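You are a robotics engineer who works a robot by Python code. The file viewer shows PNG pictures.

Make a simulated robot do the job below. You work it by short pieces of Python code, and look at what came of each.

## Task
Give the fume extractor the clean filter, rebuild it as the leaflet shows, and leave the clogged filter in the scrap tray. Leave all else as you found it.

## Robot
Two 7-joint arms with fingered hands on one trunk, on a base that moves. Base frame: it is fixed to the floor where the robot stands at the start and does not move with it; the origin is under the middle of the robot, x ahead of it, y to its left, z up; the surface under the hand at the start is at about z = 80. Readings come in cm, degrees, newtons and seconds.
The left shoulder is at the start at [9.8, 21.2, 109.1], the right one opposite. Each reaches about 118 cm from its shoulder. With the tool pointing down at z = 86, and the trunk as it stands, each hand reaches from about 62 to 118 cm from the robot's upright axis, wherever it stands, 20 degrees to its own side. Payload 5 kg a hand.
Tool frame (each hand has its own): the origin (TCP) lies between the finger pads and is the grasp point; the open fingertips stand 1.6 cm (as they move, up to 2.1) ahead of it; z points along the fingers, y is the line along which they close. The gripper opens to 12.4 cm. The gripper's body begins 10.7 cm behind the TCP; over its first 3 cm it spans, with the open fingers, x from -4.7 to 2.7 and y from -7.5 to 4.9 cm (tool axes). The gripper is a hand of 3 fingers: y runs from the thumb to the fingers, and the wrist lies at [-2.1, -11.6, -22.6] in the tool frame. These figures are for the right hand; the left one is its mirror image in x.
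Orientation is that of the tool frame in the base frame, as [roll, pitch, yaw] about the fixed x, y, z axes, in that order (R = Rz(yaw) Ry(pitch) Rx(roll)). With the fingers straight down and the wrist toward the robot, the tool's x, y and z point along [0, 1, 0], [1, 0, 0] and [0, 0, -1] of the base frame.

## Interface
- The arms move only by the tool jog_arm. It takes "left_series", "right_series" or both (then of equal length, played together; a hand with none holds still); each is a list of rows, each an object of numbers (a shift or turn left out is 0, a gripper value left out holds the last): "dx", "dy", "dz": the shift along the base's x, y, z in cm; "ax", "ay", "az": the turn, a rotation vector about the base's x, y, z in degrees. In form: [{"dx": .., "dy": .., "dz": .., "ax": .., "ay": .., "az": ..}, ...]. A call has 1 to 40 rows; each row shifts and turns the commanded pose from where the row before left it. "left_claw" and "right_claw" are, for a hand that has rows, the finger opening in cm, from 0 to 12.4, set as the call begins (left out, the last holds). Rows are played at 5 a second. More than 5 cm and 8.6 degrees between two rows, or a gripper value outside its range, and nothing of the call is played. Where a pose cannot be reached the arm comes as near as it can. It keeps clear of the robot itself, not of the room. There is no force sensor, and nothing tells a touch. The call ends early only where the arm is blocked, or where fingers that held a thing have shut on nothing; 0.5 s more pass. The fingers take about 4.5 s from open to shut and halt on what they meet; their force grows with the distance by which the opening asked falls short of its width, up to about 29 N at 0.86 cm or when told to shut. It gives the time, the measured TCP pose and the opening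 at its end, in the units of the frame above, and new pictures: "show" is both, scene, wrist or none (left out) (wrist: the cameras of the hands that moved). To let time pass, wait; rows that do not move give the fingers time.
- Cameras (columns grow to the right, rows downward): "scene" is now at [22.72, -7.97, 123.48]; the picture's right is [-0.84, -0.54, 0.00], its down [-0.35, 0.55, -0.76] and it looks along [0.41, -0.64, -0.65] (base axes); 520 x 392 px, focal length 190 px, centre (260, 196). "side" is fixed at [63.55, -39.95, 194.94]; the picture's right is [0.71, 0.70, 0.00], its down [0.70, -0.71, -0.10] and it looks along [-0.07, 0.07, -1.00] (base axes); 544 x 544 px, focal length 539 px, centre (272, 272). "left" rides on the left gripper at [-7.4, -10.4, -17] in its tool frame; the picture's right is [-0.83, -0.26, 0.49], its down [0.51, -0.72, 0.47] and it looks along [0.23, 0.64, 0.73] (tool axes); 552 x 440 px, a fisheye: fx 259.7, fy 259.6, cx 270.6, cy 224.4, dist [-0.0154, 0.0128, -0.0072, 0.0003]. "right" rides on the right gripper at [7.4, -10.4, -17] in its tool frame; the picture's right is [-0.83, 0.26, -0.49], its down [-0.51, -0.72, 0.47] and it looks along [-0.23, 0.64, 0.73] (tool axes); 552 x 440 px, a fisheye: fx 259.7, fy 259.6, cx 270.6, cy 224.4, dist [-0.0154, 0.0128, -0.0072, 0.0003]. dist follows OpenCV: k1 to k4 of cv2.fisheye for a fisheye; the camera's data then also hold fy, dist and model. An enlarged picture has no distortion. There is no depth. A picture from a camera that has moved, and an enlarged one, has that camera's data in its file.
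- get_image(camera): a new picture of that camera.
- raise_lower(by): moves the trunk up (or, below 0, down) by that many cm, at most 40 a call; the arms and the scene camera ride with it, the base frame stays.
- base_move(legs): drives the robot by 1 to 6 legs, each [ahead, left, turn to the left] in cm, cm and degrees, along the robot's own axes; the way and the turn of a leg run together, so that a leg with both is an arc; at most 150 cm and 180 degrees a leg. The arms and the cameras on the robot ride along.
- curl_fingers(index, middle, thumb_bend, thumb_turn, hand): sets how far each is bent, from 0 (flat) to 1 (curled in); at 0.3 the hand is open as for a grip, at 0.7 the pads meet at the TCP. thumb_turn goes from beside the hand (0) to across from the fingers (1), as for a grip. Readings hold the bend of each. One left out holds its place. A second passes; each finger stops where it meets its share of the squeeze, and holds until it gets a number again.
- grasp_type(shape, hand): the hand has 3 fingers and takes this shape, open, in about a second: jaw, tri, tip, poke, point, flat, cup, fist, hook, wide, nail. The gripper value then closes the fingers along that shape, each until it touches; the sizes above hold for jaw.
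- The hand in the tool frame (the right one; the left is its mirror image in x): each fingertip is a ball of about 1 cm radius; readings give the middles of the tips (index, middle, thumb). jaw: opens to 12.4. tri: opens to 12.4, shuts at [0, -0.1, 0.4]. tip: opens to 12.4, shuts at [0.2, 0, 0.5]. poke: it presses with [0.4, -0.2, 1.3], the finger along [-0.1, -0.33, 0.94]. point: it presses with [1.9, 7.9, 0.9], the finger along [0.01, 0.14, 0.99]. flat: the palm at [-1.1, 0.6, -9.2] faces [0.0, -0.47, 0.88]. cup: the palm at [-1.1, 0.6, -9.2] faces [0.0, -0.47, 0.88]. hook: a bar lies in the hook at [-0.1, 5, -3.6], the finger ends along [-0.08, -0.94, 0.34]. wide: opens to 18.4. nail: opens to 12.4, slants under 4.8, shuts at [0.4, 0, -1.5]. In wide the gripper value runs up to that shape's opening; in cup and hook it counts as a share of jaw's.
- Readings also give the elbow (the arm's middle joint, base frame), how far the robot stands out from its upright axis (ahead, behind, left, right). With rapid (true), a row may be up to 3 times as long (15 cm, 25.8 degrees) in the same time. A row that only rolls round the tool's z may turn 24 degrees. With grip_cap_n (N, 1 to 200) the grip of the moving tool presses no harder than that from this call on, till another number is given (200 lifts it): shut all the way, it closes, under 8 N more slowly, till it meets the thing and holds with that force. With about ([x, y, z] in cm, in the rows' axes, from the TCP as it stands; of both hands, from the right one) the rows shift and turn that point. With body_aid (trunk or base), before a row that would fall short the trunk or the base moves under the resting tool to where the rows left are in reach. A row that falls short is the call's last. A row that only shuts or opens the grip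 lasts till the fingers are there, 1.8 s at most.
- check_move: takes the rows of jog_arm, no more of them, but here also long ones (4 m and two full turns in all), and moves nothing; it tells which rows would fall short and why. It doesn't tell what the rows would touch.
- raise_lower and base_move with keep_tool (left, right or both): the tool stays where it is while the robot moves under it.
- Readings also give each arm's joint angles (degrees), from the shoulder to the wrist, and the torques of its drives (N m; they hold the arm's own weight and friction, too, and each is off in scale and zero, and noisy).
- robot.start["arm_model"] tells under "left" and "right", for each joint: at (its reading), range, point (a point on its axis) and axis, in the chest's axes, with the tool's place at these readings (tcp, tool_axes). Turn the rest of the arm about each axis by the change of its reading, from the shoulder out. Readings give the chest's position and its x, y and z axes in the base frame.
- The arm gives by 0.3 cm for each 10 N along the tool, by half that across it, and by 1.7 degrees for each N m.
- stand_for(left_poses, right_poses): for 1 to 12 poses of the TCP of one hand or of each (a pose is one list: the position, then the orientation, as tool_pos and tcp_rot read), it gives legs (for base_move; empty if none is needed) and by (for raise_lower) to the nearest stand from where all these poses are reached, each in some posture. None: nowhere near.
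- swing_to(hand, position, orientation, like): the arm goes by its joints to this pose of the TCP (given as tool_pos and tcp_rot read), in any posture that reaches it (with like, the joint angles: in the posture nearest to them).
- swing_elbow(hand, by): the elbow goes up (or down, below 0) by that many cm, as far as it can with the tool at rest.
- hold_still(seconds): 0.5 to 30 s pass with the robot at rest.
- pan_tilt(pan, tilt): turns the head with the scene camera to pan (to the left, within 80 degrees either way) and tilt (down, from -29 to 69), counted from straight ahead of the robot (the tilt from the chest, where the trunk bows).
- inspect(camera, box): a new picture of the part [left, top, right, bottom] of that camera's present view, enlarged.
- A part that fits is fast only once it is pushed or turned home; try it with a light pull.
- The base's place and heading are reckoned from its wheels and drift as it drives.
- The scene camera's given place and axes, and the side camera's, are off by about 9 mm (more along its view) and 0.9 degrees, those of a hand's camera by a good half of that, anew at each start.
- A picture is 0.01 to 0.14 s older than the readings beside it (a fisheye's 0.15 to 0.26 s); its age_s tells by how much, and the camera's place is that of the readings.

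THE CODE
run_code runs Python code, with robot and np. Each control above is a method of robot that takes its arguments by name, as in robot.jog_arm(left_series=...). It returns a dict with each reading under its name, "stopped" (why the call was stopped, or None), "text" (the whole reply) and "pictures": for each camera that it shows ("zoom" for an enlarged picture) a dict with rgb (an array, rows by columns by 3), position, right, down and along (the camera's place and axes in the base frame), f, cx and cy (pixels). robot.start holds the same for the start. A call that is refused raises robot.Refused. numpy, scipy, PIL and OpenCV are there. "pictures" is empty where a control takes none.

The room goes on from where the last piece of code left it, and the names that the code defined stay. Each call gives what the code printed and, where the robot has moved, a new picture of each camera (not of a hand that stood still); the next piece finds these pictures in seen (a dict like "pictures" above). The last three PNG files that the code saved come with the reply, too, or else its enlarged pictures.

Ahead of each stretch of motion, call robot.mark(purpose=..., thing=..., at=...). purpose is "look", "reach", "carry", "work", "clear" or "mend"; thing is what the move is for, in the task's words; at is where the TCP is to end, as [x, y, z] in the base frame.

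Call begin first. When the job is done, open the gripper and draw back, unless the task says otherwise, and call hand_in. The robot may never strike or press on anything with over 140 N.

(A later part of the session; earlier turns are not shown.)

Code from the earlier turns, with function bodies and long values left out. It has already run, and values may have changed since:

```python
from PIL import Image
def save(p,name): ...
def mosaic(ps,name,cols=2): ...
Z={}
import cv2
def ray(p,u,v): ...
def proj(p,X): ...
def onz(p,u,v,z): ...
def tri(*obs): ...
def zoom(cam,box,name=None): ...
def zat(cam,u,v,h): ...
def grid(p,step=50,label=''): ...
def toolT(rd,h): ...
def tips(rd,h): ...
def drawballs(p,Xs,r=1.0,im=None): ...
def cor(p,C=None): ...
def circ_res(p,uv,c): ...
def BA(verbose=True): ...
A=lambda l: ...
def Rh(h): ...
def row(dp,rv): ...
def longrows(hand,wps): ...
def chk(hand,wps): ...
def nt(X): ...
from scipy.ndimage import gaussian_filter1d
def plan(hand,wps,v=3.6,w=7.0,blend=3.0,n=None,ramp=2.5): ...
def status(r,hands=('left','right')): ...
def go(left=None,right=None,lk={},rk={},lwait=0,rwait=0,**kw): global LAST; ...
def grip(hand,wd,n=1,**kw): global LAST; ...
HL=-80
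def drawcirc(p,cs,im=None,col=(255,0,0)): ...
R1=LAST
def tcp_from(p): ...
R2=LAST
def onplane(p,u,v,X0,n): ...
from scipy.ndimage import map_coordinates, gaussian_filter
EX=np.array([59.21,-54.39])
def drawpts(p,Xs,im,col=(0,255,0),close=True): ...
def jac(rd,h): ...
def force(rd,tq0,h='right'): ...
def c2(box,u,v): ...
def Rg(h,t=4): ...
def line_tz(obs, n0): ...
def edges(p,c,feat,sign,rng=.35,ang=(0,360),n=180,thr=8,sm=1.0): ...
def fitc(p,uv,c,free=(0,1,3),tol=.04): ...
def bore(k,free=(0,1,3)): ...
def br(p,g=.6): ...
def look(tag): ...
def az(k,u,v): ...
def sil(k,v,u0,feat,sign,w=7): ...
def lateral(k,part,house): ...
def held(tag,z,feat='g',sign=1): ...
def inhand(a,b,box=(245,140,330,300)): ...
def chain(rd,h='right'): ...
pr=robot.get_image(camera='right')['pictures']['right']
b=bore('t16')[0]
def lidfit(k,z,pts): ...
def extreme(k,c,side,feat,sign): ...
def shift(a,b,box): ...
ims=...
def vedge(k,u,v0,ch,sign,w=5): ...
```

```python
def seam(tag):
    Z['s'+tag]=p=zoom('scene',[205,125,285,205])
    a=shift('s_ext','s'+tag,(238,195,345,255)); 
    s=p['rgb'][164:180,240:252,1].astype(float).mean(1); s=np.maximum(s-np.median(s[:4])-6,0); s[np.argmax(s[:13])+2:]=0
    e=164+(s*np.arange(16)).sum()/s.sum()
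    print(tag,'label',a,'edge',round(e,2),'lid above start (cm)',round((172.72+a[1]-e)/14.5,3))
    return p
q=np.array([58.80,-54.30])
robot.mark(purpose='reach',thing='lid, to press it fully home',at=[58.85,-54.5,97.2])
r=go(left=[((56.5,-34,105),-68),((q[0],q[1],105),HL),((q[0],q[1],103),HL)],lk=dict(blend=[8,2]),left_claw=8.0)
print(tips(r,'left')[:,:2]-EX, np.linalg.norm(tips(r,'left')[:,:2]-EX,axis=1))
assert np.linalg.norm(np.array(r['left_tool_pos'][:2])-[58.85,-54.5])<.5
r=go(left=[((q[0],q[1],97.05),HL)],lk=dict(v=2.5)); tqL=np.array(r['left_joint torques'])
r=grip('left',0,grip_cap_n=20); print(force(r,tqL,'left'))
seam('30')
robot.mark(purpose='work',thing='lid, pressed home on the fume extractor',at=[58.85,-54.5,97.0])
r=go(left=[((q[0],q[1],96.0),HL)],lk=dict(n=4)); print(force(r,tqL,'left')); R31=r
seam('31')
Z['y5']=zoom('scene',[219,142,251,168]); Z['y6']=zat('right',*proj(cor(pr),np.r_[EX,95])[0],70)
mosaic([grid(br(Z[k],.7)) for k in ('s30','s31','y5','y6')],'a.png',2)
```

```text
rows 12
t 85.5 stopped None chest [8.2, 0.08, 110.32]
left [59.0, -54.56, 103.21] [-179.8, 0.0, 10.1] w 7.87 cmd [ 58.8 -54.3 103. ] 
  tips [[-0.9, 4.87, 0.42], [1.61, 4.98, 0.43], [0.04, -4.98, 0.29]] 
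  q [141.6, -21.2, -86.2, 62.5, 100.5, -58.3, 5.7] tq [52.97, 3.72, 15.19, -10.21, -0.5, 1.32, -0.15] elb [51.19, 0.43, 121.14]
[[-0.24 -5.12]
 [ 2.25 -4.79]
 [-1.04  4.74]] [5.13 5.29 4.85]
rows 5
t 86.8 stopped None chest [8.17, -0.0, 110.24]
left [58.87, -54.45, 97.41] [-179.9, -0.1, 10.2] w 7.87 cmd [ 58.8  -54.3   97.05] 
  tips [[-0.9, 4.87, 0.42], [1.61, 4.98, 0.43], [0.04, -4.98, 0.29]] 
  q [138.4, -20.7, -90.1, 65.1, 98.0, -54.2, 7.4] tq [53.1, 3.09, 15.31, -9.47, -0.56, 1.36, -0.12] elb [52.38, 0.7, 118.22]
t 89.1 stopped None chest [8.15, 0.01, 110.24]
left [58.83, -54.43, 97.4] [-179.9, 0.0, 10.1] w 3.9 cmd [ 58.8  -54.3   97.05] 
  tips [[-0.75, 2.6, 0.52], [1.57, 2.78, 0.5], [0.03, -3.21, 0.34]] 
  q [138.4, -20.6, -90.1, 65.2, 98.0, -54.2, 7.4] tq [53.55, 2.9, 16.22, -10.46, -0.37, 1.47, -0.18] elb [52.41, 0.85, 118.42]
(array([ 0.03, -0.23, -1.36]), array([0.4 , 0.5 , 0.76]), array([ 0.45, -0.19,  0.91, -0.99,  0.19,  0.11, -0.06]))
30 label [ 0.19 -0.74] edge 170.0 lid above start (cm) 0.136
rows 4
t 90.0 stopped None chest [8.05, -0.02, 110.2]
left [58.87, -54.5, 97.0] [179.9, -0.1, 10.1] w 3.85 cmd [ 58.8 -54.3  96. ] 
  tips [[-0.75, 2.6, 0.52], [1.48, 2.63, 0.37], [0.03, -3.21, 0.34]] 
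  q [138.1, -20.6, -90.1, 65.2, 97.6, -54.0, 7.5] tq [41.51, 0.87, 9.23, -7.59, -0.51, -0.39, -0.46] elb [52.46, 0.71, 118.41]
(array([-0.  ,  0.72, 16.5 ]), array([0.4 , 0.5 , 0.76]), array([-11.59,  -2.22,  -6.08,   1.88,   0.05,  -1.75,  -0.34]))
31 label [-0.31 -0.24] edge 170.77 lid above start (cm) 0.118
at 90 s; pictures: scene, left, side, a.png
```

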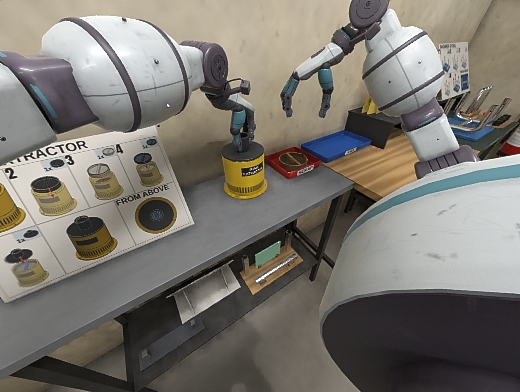

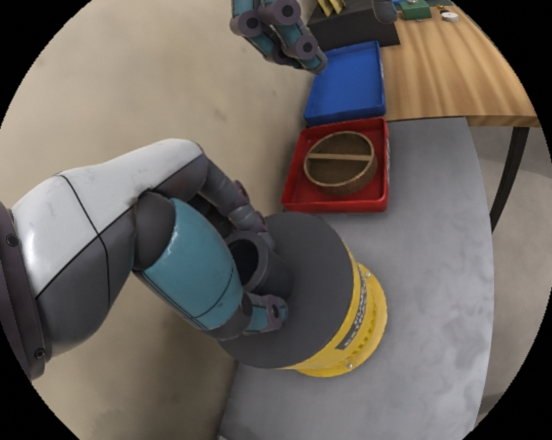

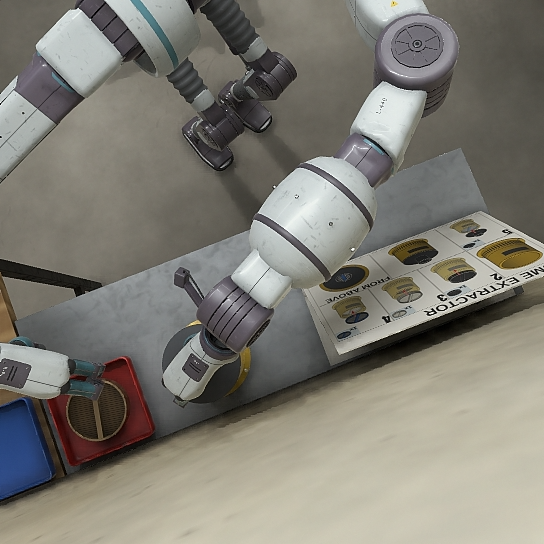

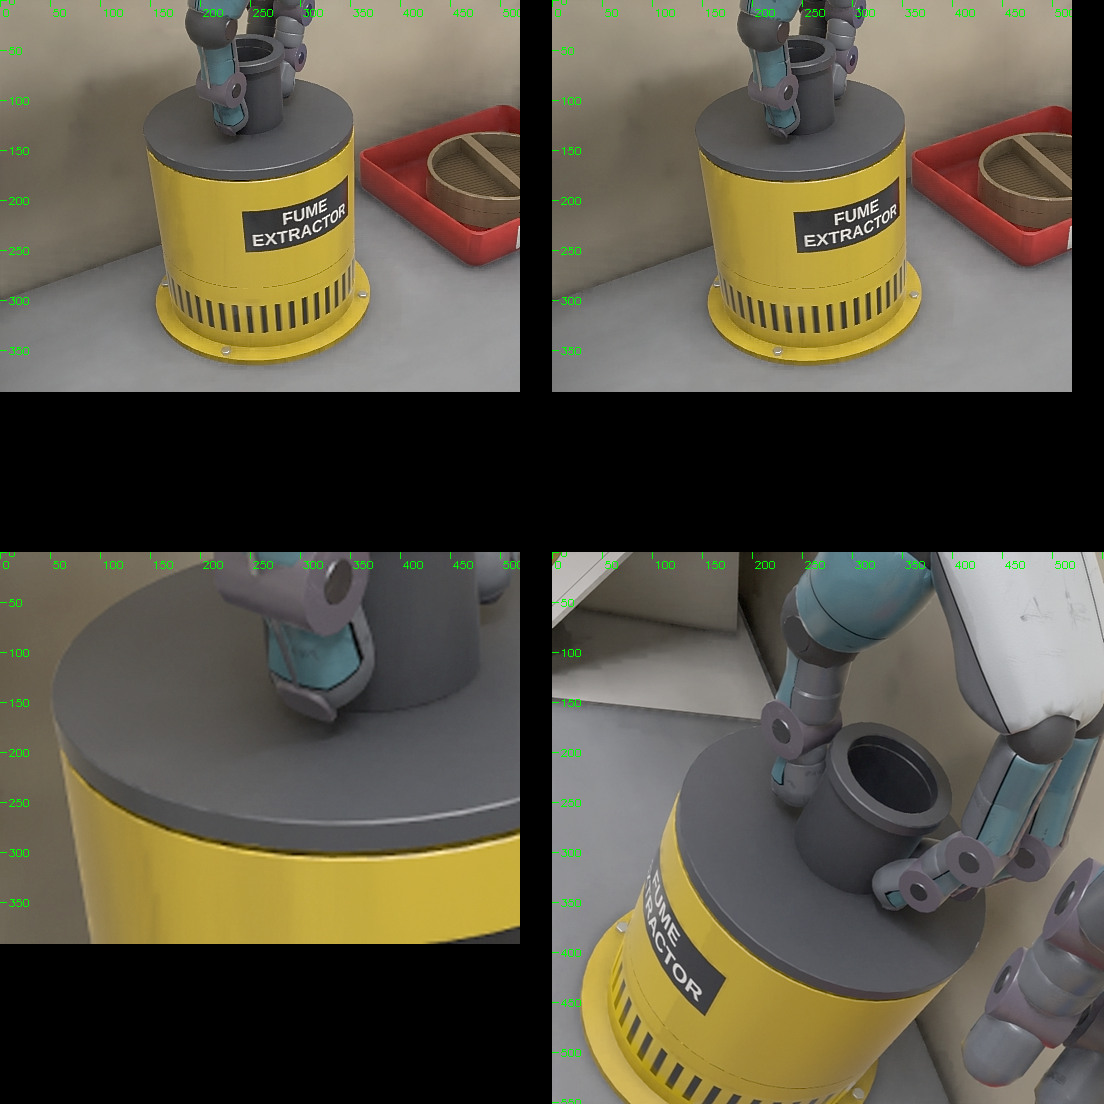

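```python
r=go(left=[((q[0],q[1],95.1),HL)],lk=dict(n=3)); print(force(r,tqL,'left')); R32=r
seam('32')
Z['y7']=zoom('scene',[219,142,251,168]); Z['y8']=zat('right',*proj(cor(pr),np.r_[EX,95])[0],70); Z['l32']=zoom('left',[215,205,395,385])
mosaic([grid(br(Z[k],.7)) for k in ('l32','s32','y7','y8')],'a.png',2)
```

```text
rows 3
t 90.9 stopped None chest [8.05, 0.31, 110.24]
left [58.92, -54.5, 96.95] [179.6, -0.2, 10.3] w 3.97 cmd [ 58.8 -54.3  95.1] 
  tips [[-0.91, 2.6, 0.38], [1.48, 2.63, 0.37], [0.03, -3.21, 0.34]] 
  q [137.8, -20.6, -90.1, 65.4, 97.0, -53.6, 7.9] tq [31.69, -1.44, 3.19, -4.23, -0.23, -1.83, -0.58] elb [52.49, 1.05, 117.97]
(array([ 1.44,  2.14, 31.23]), array([0.4 , 0.51, 0.76]), array([-21.41,  -4.53, -12.12,   5.24,   0.33,  -3.19,  -0.46]))
32 label [-0.42  0.09] edge 171.0 lid above start (cm) 0.125
at 91 s; pictures: scene, side, a.png
```

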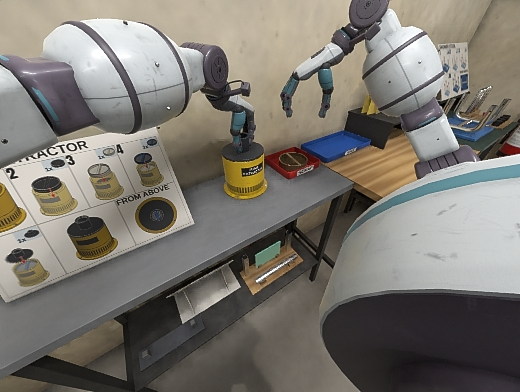

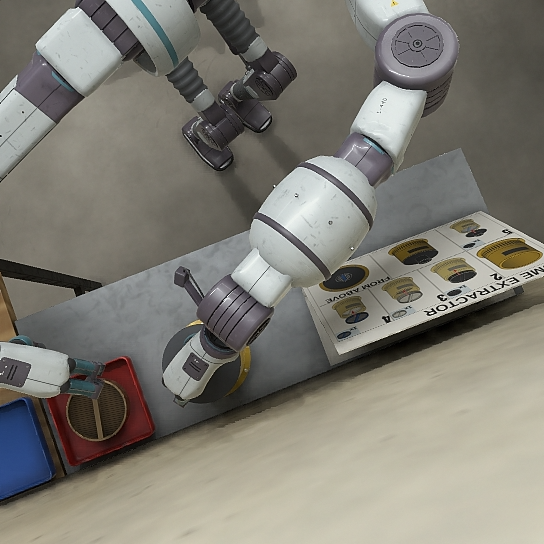

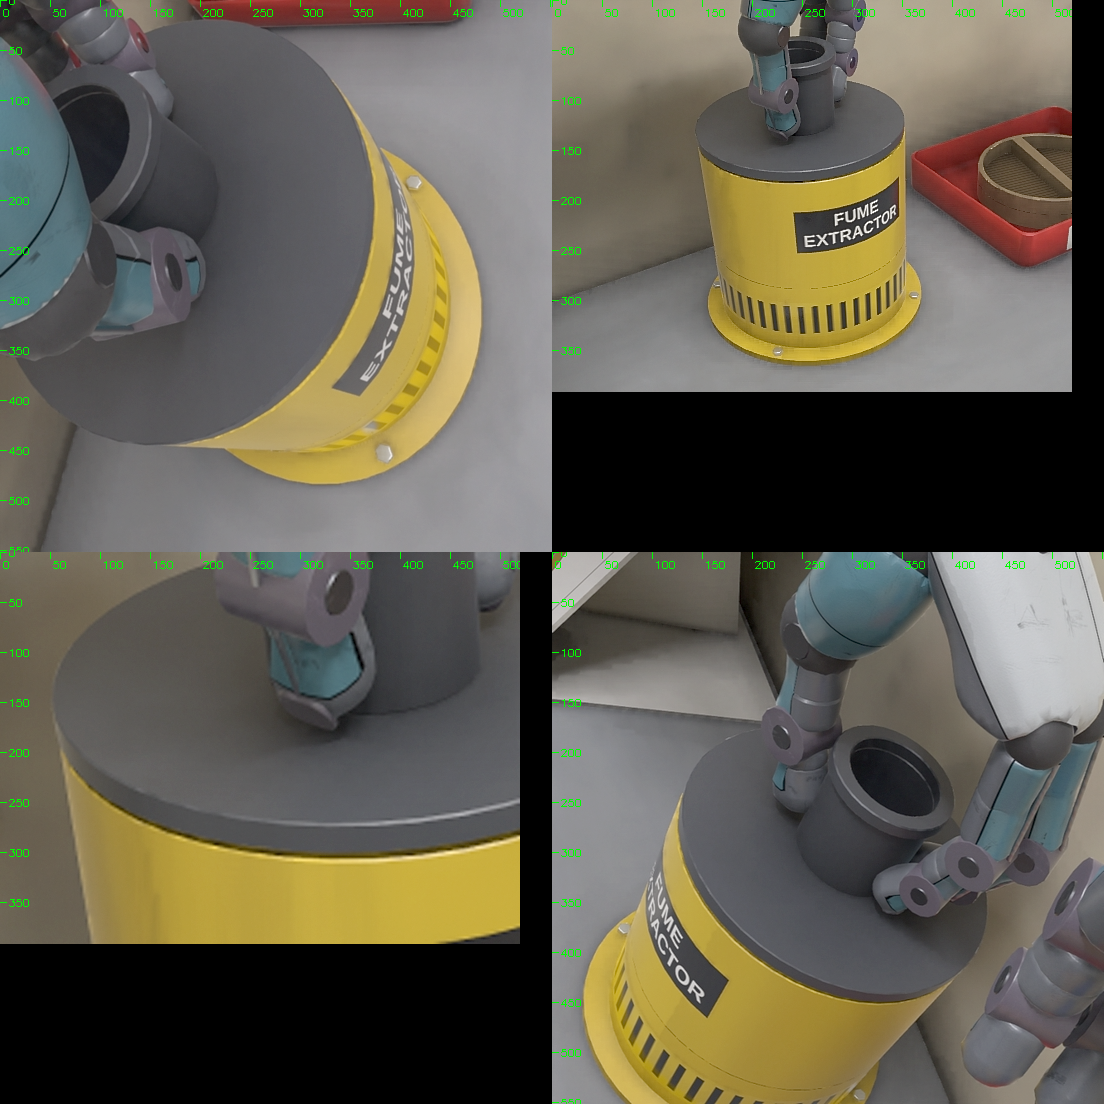

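```python
def shift(a,b,box,m_=10):
    g=lambda k:gaussian_filter(cv2.cvtColor(Z[k]['rgb'],cv2.COLOR_RGB2GRAY).astype(np.float32),.8)
    T=g(a)[box[1]:box[3],box[0]:box[2]]; I=g(b)[box[1]-m_:box[3]+m_,box[0]-m_:box[2]+m_]
    m=cv2.matchTemplate(I,T,cv2.TM_CCOEFF_NORMED); j,i=np.unravel_index(m[1:-1,1:-1].argmax(),m[1:-1,1:-1].shape); i+=1; j+=1
    s=lambda a,b,c:.5*(a-c)/(a-2*b+c)
    return np.array([i-m_+s(*m[j,i-1:i+2]),j-m_+s(*m[j-1:j+2,i])])
for k in ('r28','y6','y8'): print(k,[shift('y4',k,b_) for b_ in ((300,175,390,255),(95,330,175,460))])
print('tray',shift('s_ext','s29',(400,215,505,275)),'label',shift('s_ext','s29',(238,195,345,255)))
Z['t32']=zoom('side',[150,315,250,415])
for k in ('t28','t32'):
    c,u=lidfit(k,95.4,[(66,258),(283,482),(495,260),(250,48),(128,112)]); print(k,c-b,c[3],len(u))
c,u=lidfit('t29',95.4,[(60,290),(254,92),(448,290),(254,486),(117,428),(116,152)]); print('t29',c-b,c[3])
Z['y9']=zoom('scene',[240,140,272,166])
uu,vv=proj(cor(pr),np.array([56,-60.8,94.6]))[0]; Z['y10']=zat('right',uu,vv,24)
uu,vv=proj(cor(pr),np.array([52.5,-52,94.6]))[0]; Z['y11']=zat('right',uu,vv,24)
Z['y12']=zoom('left',[290,310,350,370])
mosaic([grid(br(Z[k],.6)) for k in ('y9','y10','y11','y12')],'a.png',2)
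# the lid's underside as seen while it was held aside
im=np.array(Image.fromarray(br(Z['r4l'],.5)[10:200,60:270]).resize((840,760),Image.BICUBIC)); mosaic([im],'b.png',1)
c3=np.r_[EX,100.3,7.17]
zt_=fitc(Z['s_rim'],A([(235,186),(236,186)]),c3,free=(2,))[0][2]; zb_=fitc(Z['s_rim'],A([(235,204),(236,204)]),c3,free=(2,))[0][2]
print('plate',zt_,zb_,[ (rr,fitc(Z['s_rim'],A([(235,210),(236,210)]),np.r_[EX,99,rr],free=(2,))[0][2]-zb_) for rr in (6.14,5.9,5.7)])
```

```text
r28 [array([ 0.5 , -0.29]), array([ 0.79, -0.22])]
y6 [array([0.89, 1.12]), array([1.15, 0.6 ])]
y8 [array([3.07, 4.07]), array([3.81, 2.81])]
tray [ 0.83 -0.  ] label [-0.04 -0.39]
t28 [0.06 0.01 0.9  0.95] 7.191668839148813 104
t32 [0.05 0.02 0.9  0.94] 7.190915313187031 106
t29 [0.06 0.02 0.9  0.96] 7.203952749055577
plate 100.15811615893733 99.54053912715968 [(6.14, np.float64(-0.7016228696763562)), (5.9, np.float64(-0.81685573515675)), (5.7, np.float64(-0.9129487756769663))]
at 91 s; pictures: a.png, b.png
```

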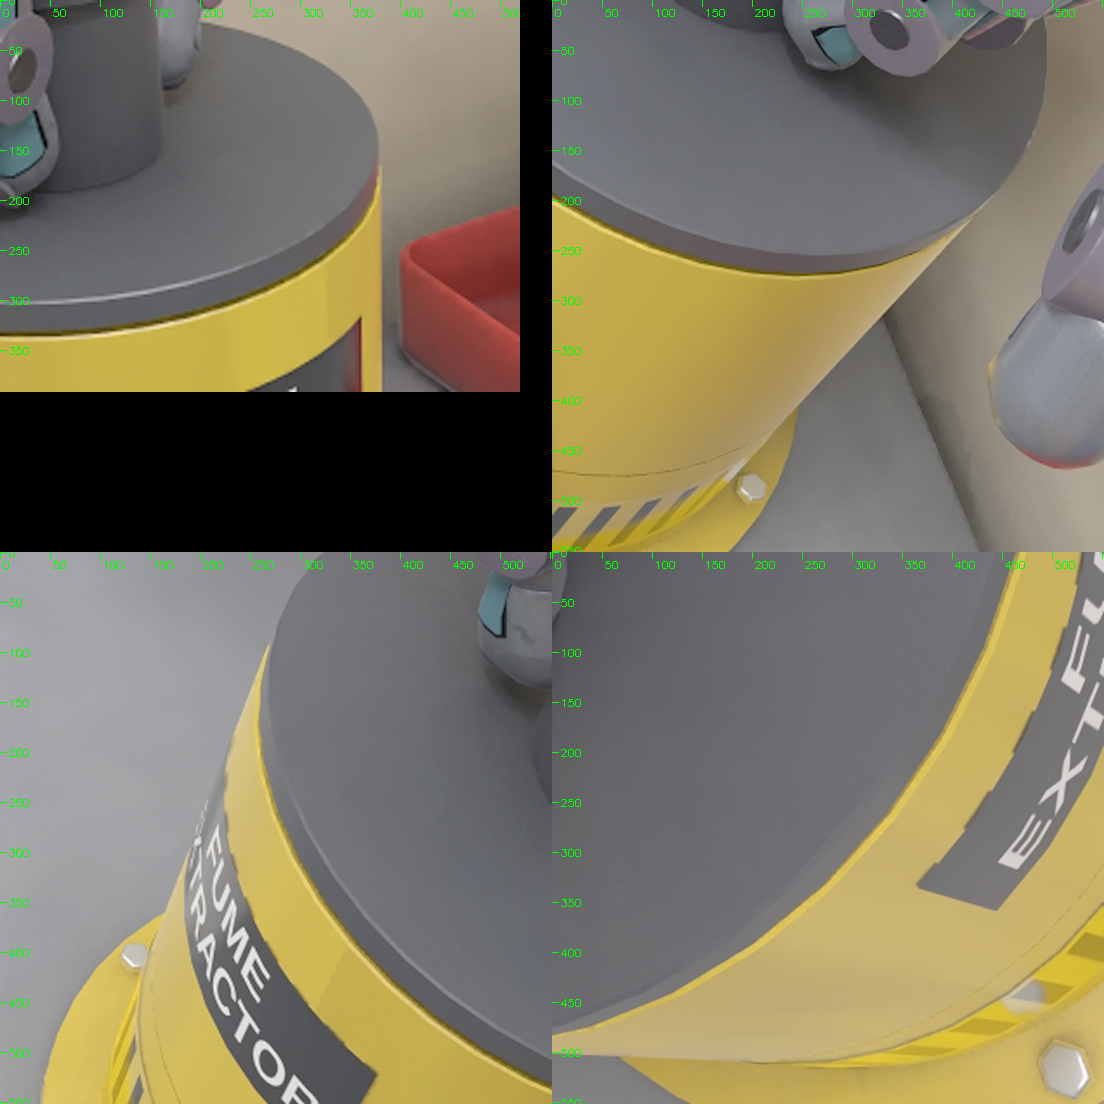

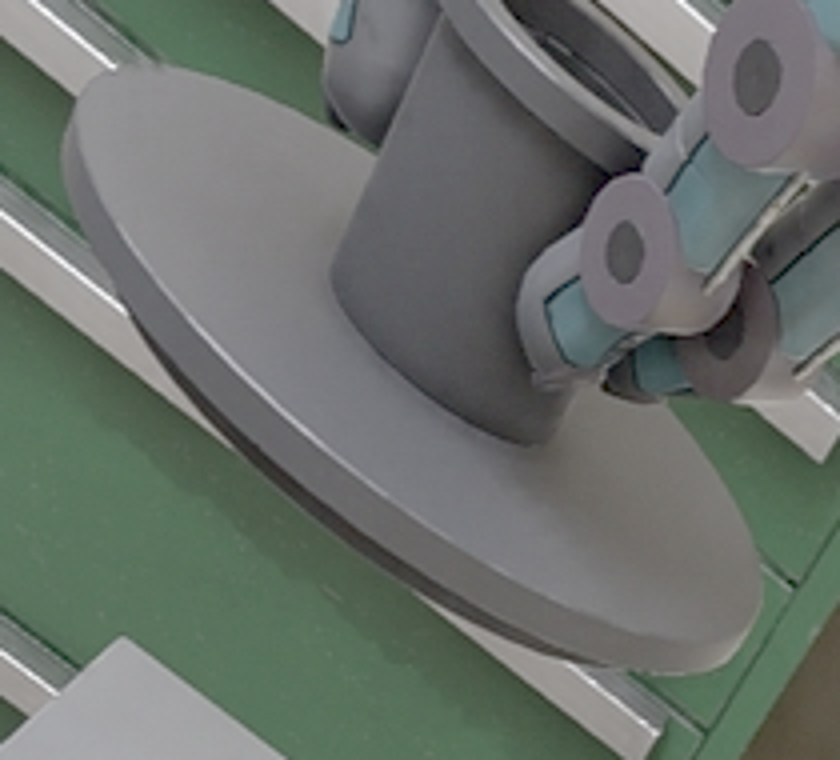

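```python
robot.mark(purpose='work',thing='lid, light pull to check its seat',at=[58.85,-54.5,97.2])
r=go(left=[((q[0],q[1],97.0),HL)],lk=dict(n=5)); print(force(r,tqL,'left')); R33=r
seam('33')
Z['y13']=zoom('scene',[219,142,251,168]); Z['y14']=zat('right',*proj(cor(pr),np.r_[EX,95])[0],70); Z['l33']=zoom('left',[215,205,395,385])
print([shift('y4','y14',b_) for b_ in ((300,175,390,255),(95,330,175,460))])
mosaic([grid(br(Z[k],.7)) for k in ('l33','s33','y13','y14')],'a.png',2)
```

```text
rows 5
t 92.1 stopped None chest [8.21, -0.05, 110.18]
left [58.94, -54.58, 97.26] [-179.9, 0.1, 10.1] w 3.82 cmd [ 58.8 -54.3  97. ] 
  tips [[-0.79, 2.52, 0.51], [1.48, 2.63, 0.37], [0.03, -3.21, 0.34]] 
  q [138.5, -20.6, -90.2, 65.2, 98.1, -54.0, 7.4] tq [53.36, 3.84, 14.78, -10.03, -0.64, 1.08, -0.34] elb [52.53, 0.85, 118.41]
(array([-1.07, -1.22,  0.35]), array([0.4 , 0.5 , 0.76]), array([ 0.26,  0.75, -0.53, -0.56, -0.08, -0.28, -0.22]))
33 label [ 0.04 -1.4 ] edge 169.03 lid above start (cm) 0.158
[array([ 0.49, -0.45]), array([ 0.1 , -0.41])]
at 92 s; pictures: scene, side, a.png
```

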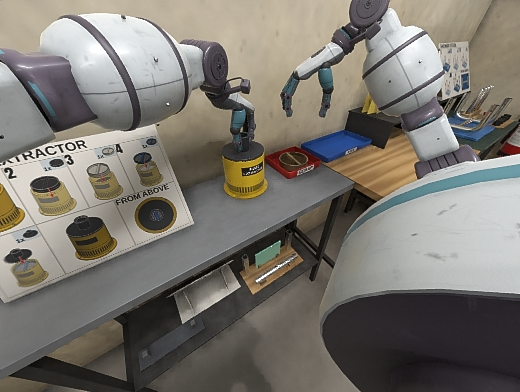

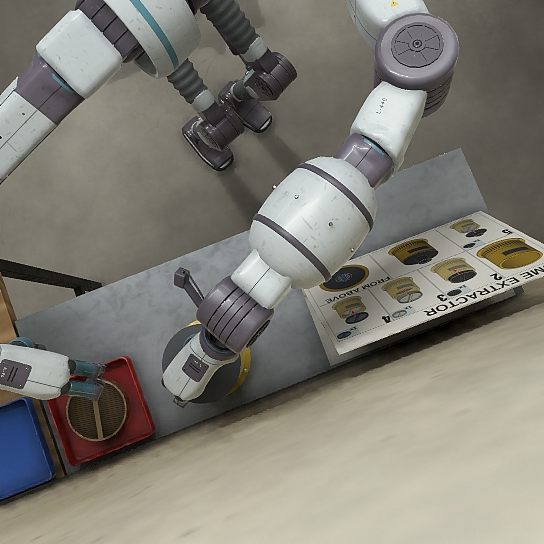

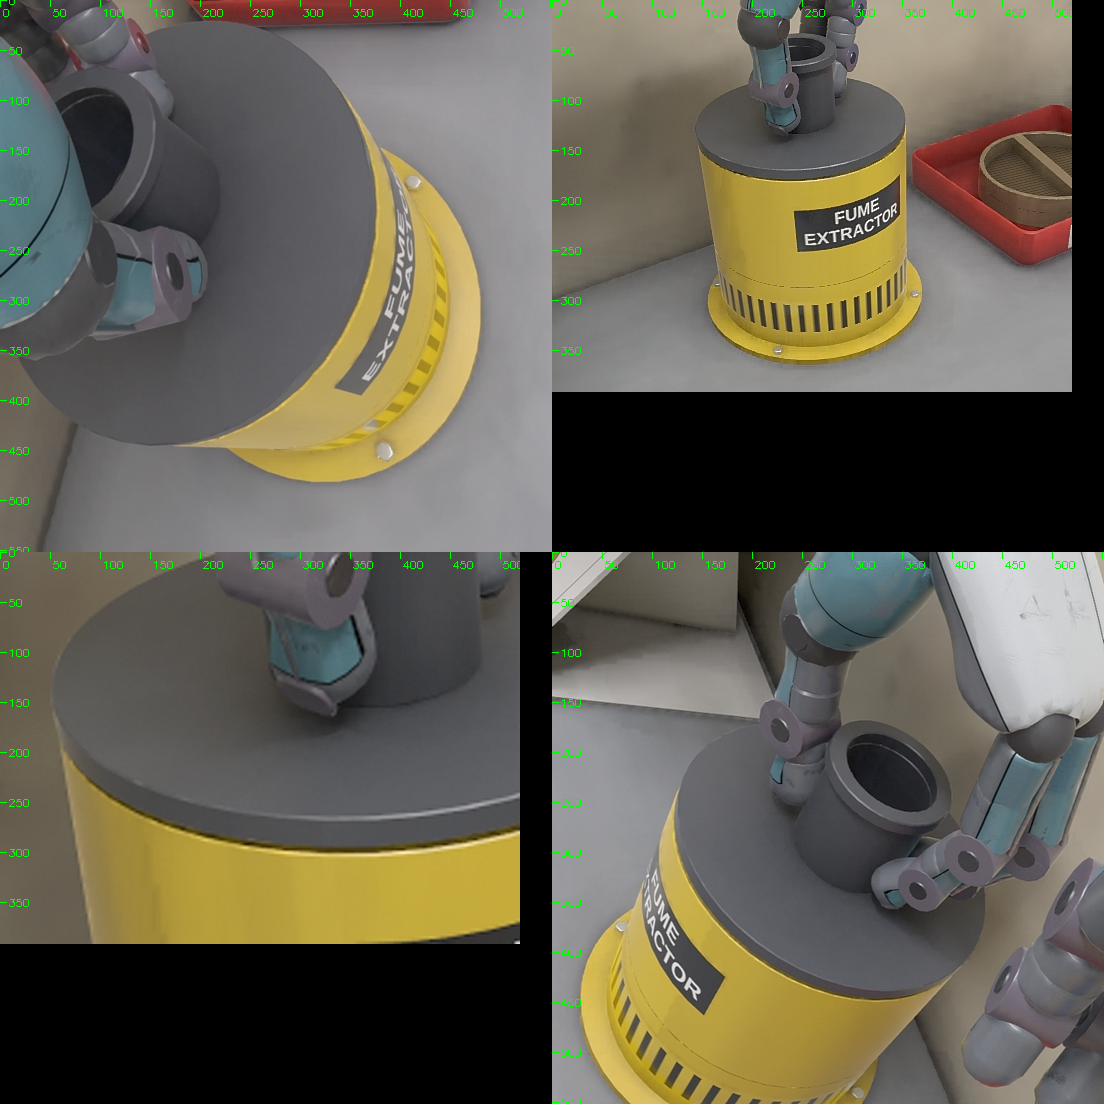

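```python
r=go(left=[((q[0],q[1],97.35),HL)],lk=dict(n=2)); print(force(r,tqL,'left')); R34=r
seam('34')
Z['y15']=zoom('scene',[219,142,251,168]); Z['y16']=zat('right',*proj(cor(pr),np.r_[EX,95])[0],70); Z['t34']=zoom('side',[150,315,250,415])
print([shift('y4','y16',b_) for b_ in ((300,175,390,255),(95,330,175,460))])
c,u=lidfit('t34',95.6,[(66,258),(283,482),(495,260),(250,48),(128,112)]); print(c-b,c[3],len(u))
mosaic([grid(br(Z[k],.7)) for k in ('y15','y16')],'a.png',2)
```

```text
rows 2
t 92.7 stopped None chest [8.23, -0.09, 110.18]
left [58.96, -54.58, 97.31] [-179.8, 0.1, 10.0] w 3.78 cmd [ 58.8  -54.3   97.35] 
  tips [[-0.79, 2.52, 0.51], [1.49, 2.69, 0.51], [-0.07, -3.23, 0.33]] 
  q [138.5, -20.6, -90.1, 65.2, 98.1, -54.2, 7.3] tq [58.29, 4.58, 17.62, -11.62, -0.7, 1.51, -0.18] elb [52.53, 0.85, 118.41]
(array([-0.85, -2.89, -6.98]), array([0.4 , 0.5 , 0.76]), array([ 5.19,  1.49,  2.31, -2.15, -0.14,  0.15, -0.06]))
34 label [-0.18 -1.35] edge 169.19 lid above start (cm) 0.151
[array([-0.72, -1.16]), array([-0.76, -0.93])]
[0.06 0.05 1.1  0.93] 7.1766049765806885 106
at 93 s; pictures: scene, side, a.png
```

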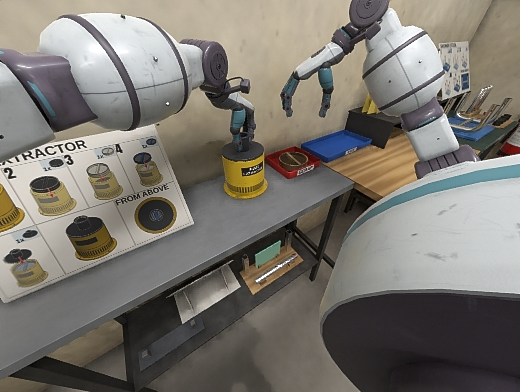

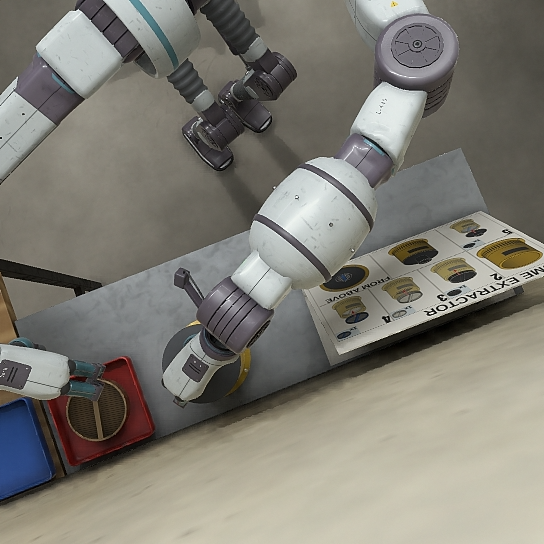

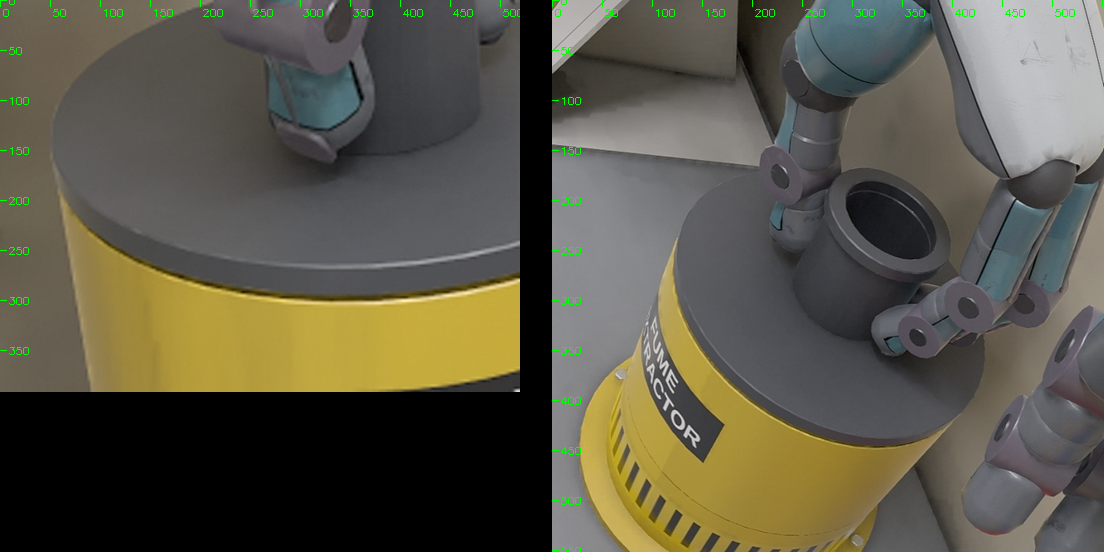

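```python
robot.mark(purpose='clear',thing='lid of the fume extractor',at=[56.5,-30,106])
r=go(left=[((q[0],q[1],96.9),HL)],lk=dict(n=1))
r=robot.jog_arm(left_series=[{'dx':0}]*6,left_claw=7.6); status(r,['left'])
assert r['left_width']>6.5
r=go(left=[((q[0],q[1],106),HL),((56.5,-30,106),-66)],lk=dict(blend=4),left_claw=8.5); R35=r
seam('35')
Z['t35']=zoom('side',[150,305,260,415]); Z['s35t']=zoom('scene',[260,125,375,195]); Z['y17']=zat('right',*proj(cor(pr),np.r_[EX,92])[0],75)
c,u=lidfit('t35',95.4,[(60,290),(254,92),(448,290),(254,486),(117,428),(116,152)]); print(c-b)
mosaic([grid(Z[k],label=k) for k in ('t35','s35','s35t','y17')],'a.png',2)
```

```text
rows 1
t 93.2 stopped None chest [8.17, -0.03, 110.2]
left [58.96, -54.58, 97.26] [180.0, 0.1, 10.0] w 3.78 cmd [ 58.8 -54.3  96.9] 
  tips [[-0.79, 2.52, 0.51], [1.49, 2.69, 0.51], [-0.07, -3.23, 0.33]] 
  q [138.3, -20.6, -90.0, 65.2, 97.9, -54.1, 7.3] tq [51.81, 3.37, 14.17, -10.7, -0.73, 0.88, -0.33] elb [51.92, 0.97, 118.49]
t 95.8 stopped None chest [8.22, -0.04, 110.19]
left [58.89, -54.48, 97.14] [-179.8, 0.1, 10.1] w 7.46 cmd [ 58.8 -54.3  96.9] 
  tips [[-0.91, 4.67, 0.5], [1.52, 4.75, 0.46], [-0.03, -4.89, 0.45]] 
  q [138.3, -20.6, -90.1, 65.2, 97.8, -54.2, 7.4] tq [53.22, 2.06, 15.73, -9.92, -0.37, 1.28, -0.18] elb [51.92, 0.97, 118.49]
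rows 11
t 98.5 stopped None chest [8.26, 0.02, 110.36]
left [56.7, -30.04, 106.3] [-180.0, 0.0, 24.1] w 8.5 cmd [ 56.5 -30.  106. ] 
  tips [[-0.9, 5.24, 0.5], [1.57, 5.19, 0.49], [-0.01, -5.34, 0.41]] 
  q [149.1, 9.6, -89.2, 103.7, 93.7, -57.1, 34.1] tq [51.4, -0.43, 15.96, -11.93, -0.7, 1.13, -0.17] elb [54.24, 25.54, 128.23]
35 label [-0.    0.47] edge 171.33 lid above start (cm) 0.128
[0.06 0.02 0.9  0.96]
at 98 s; pictures: scene, left, side, a.png
```

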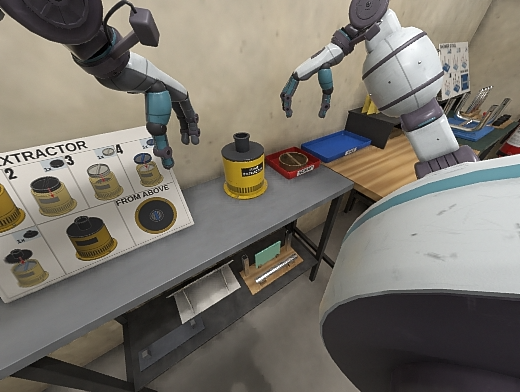

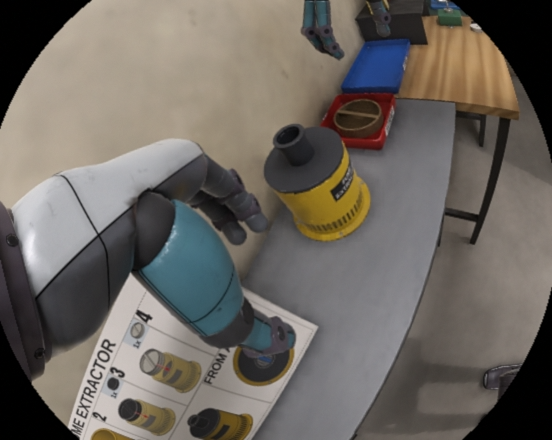

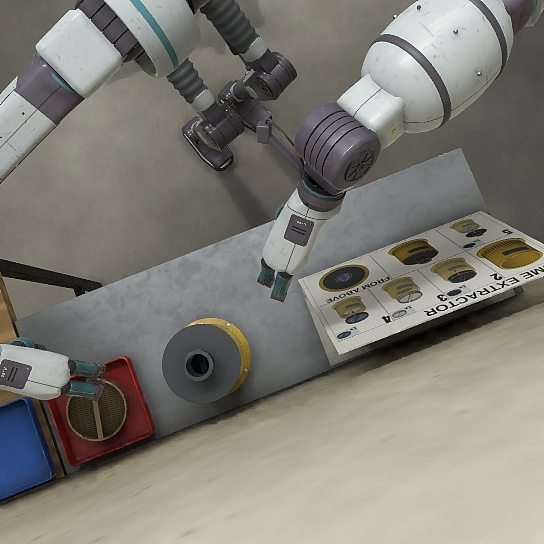

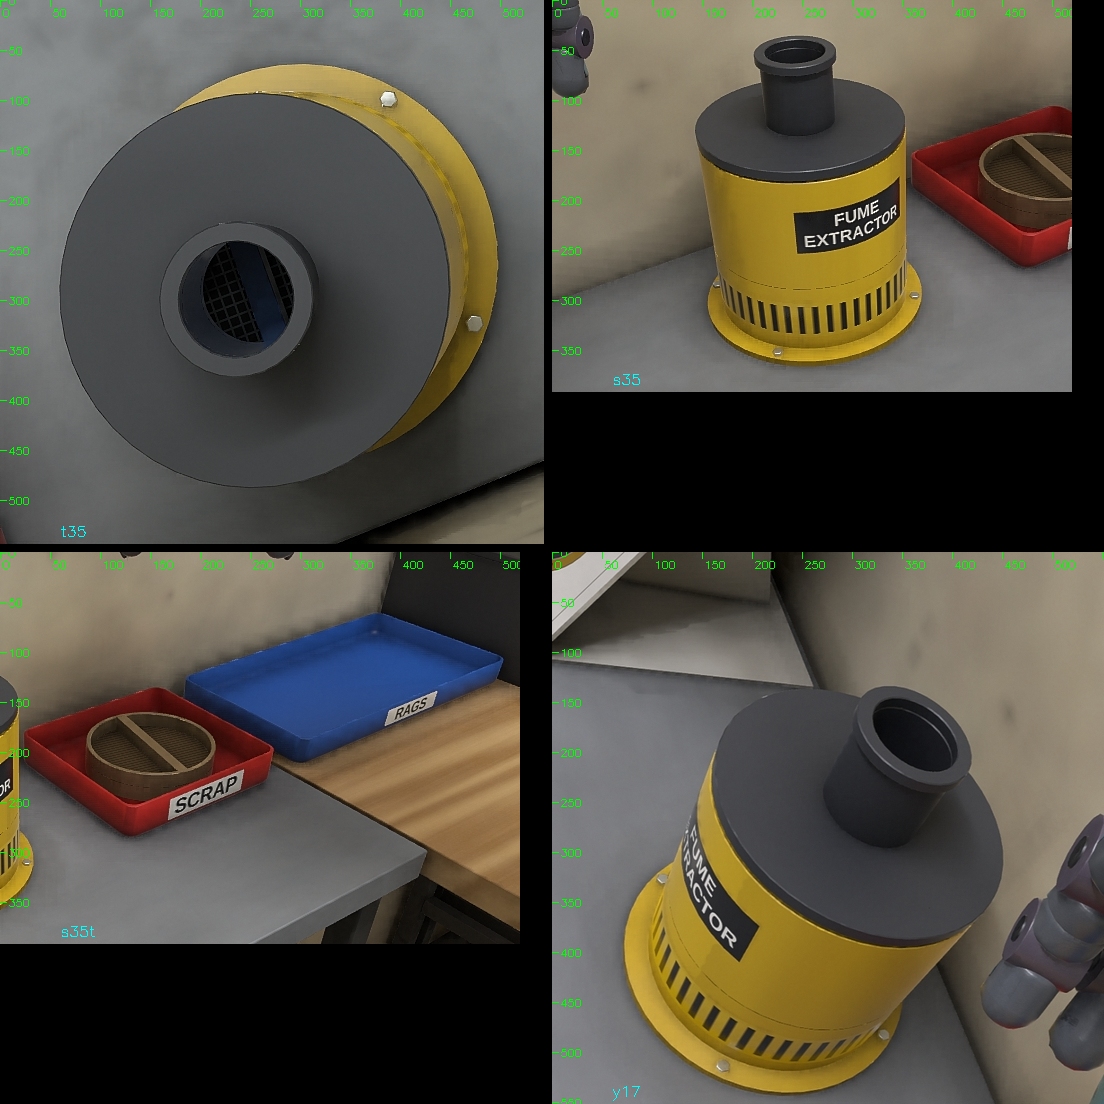

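Request:
hand_in()

```text
Handed in.
```

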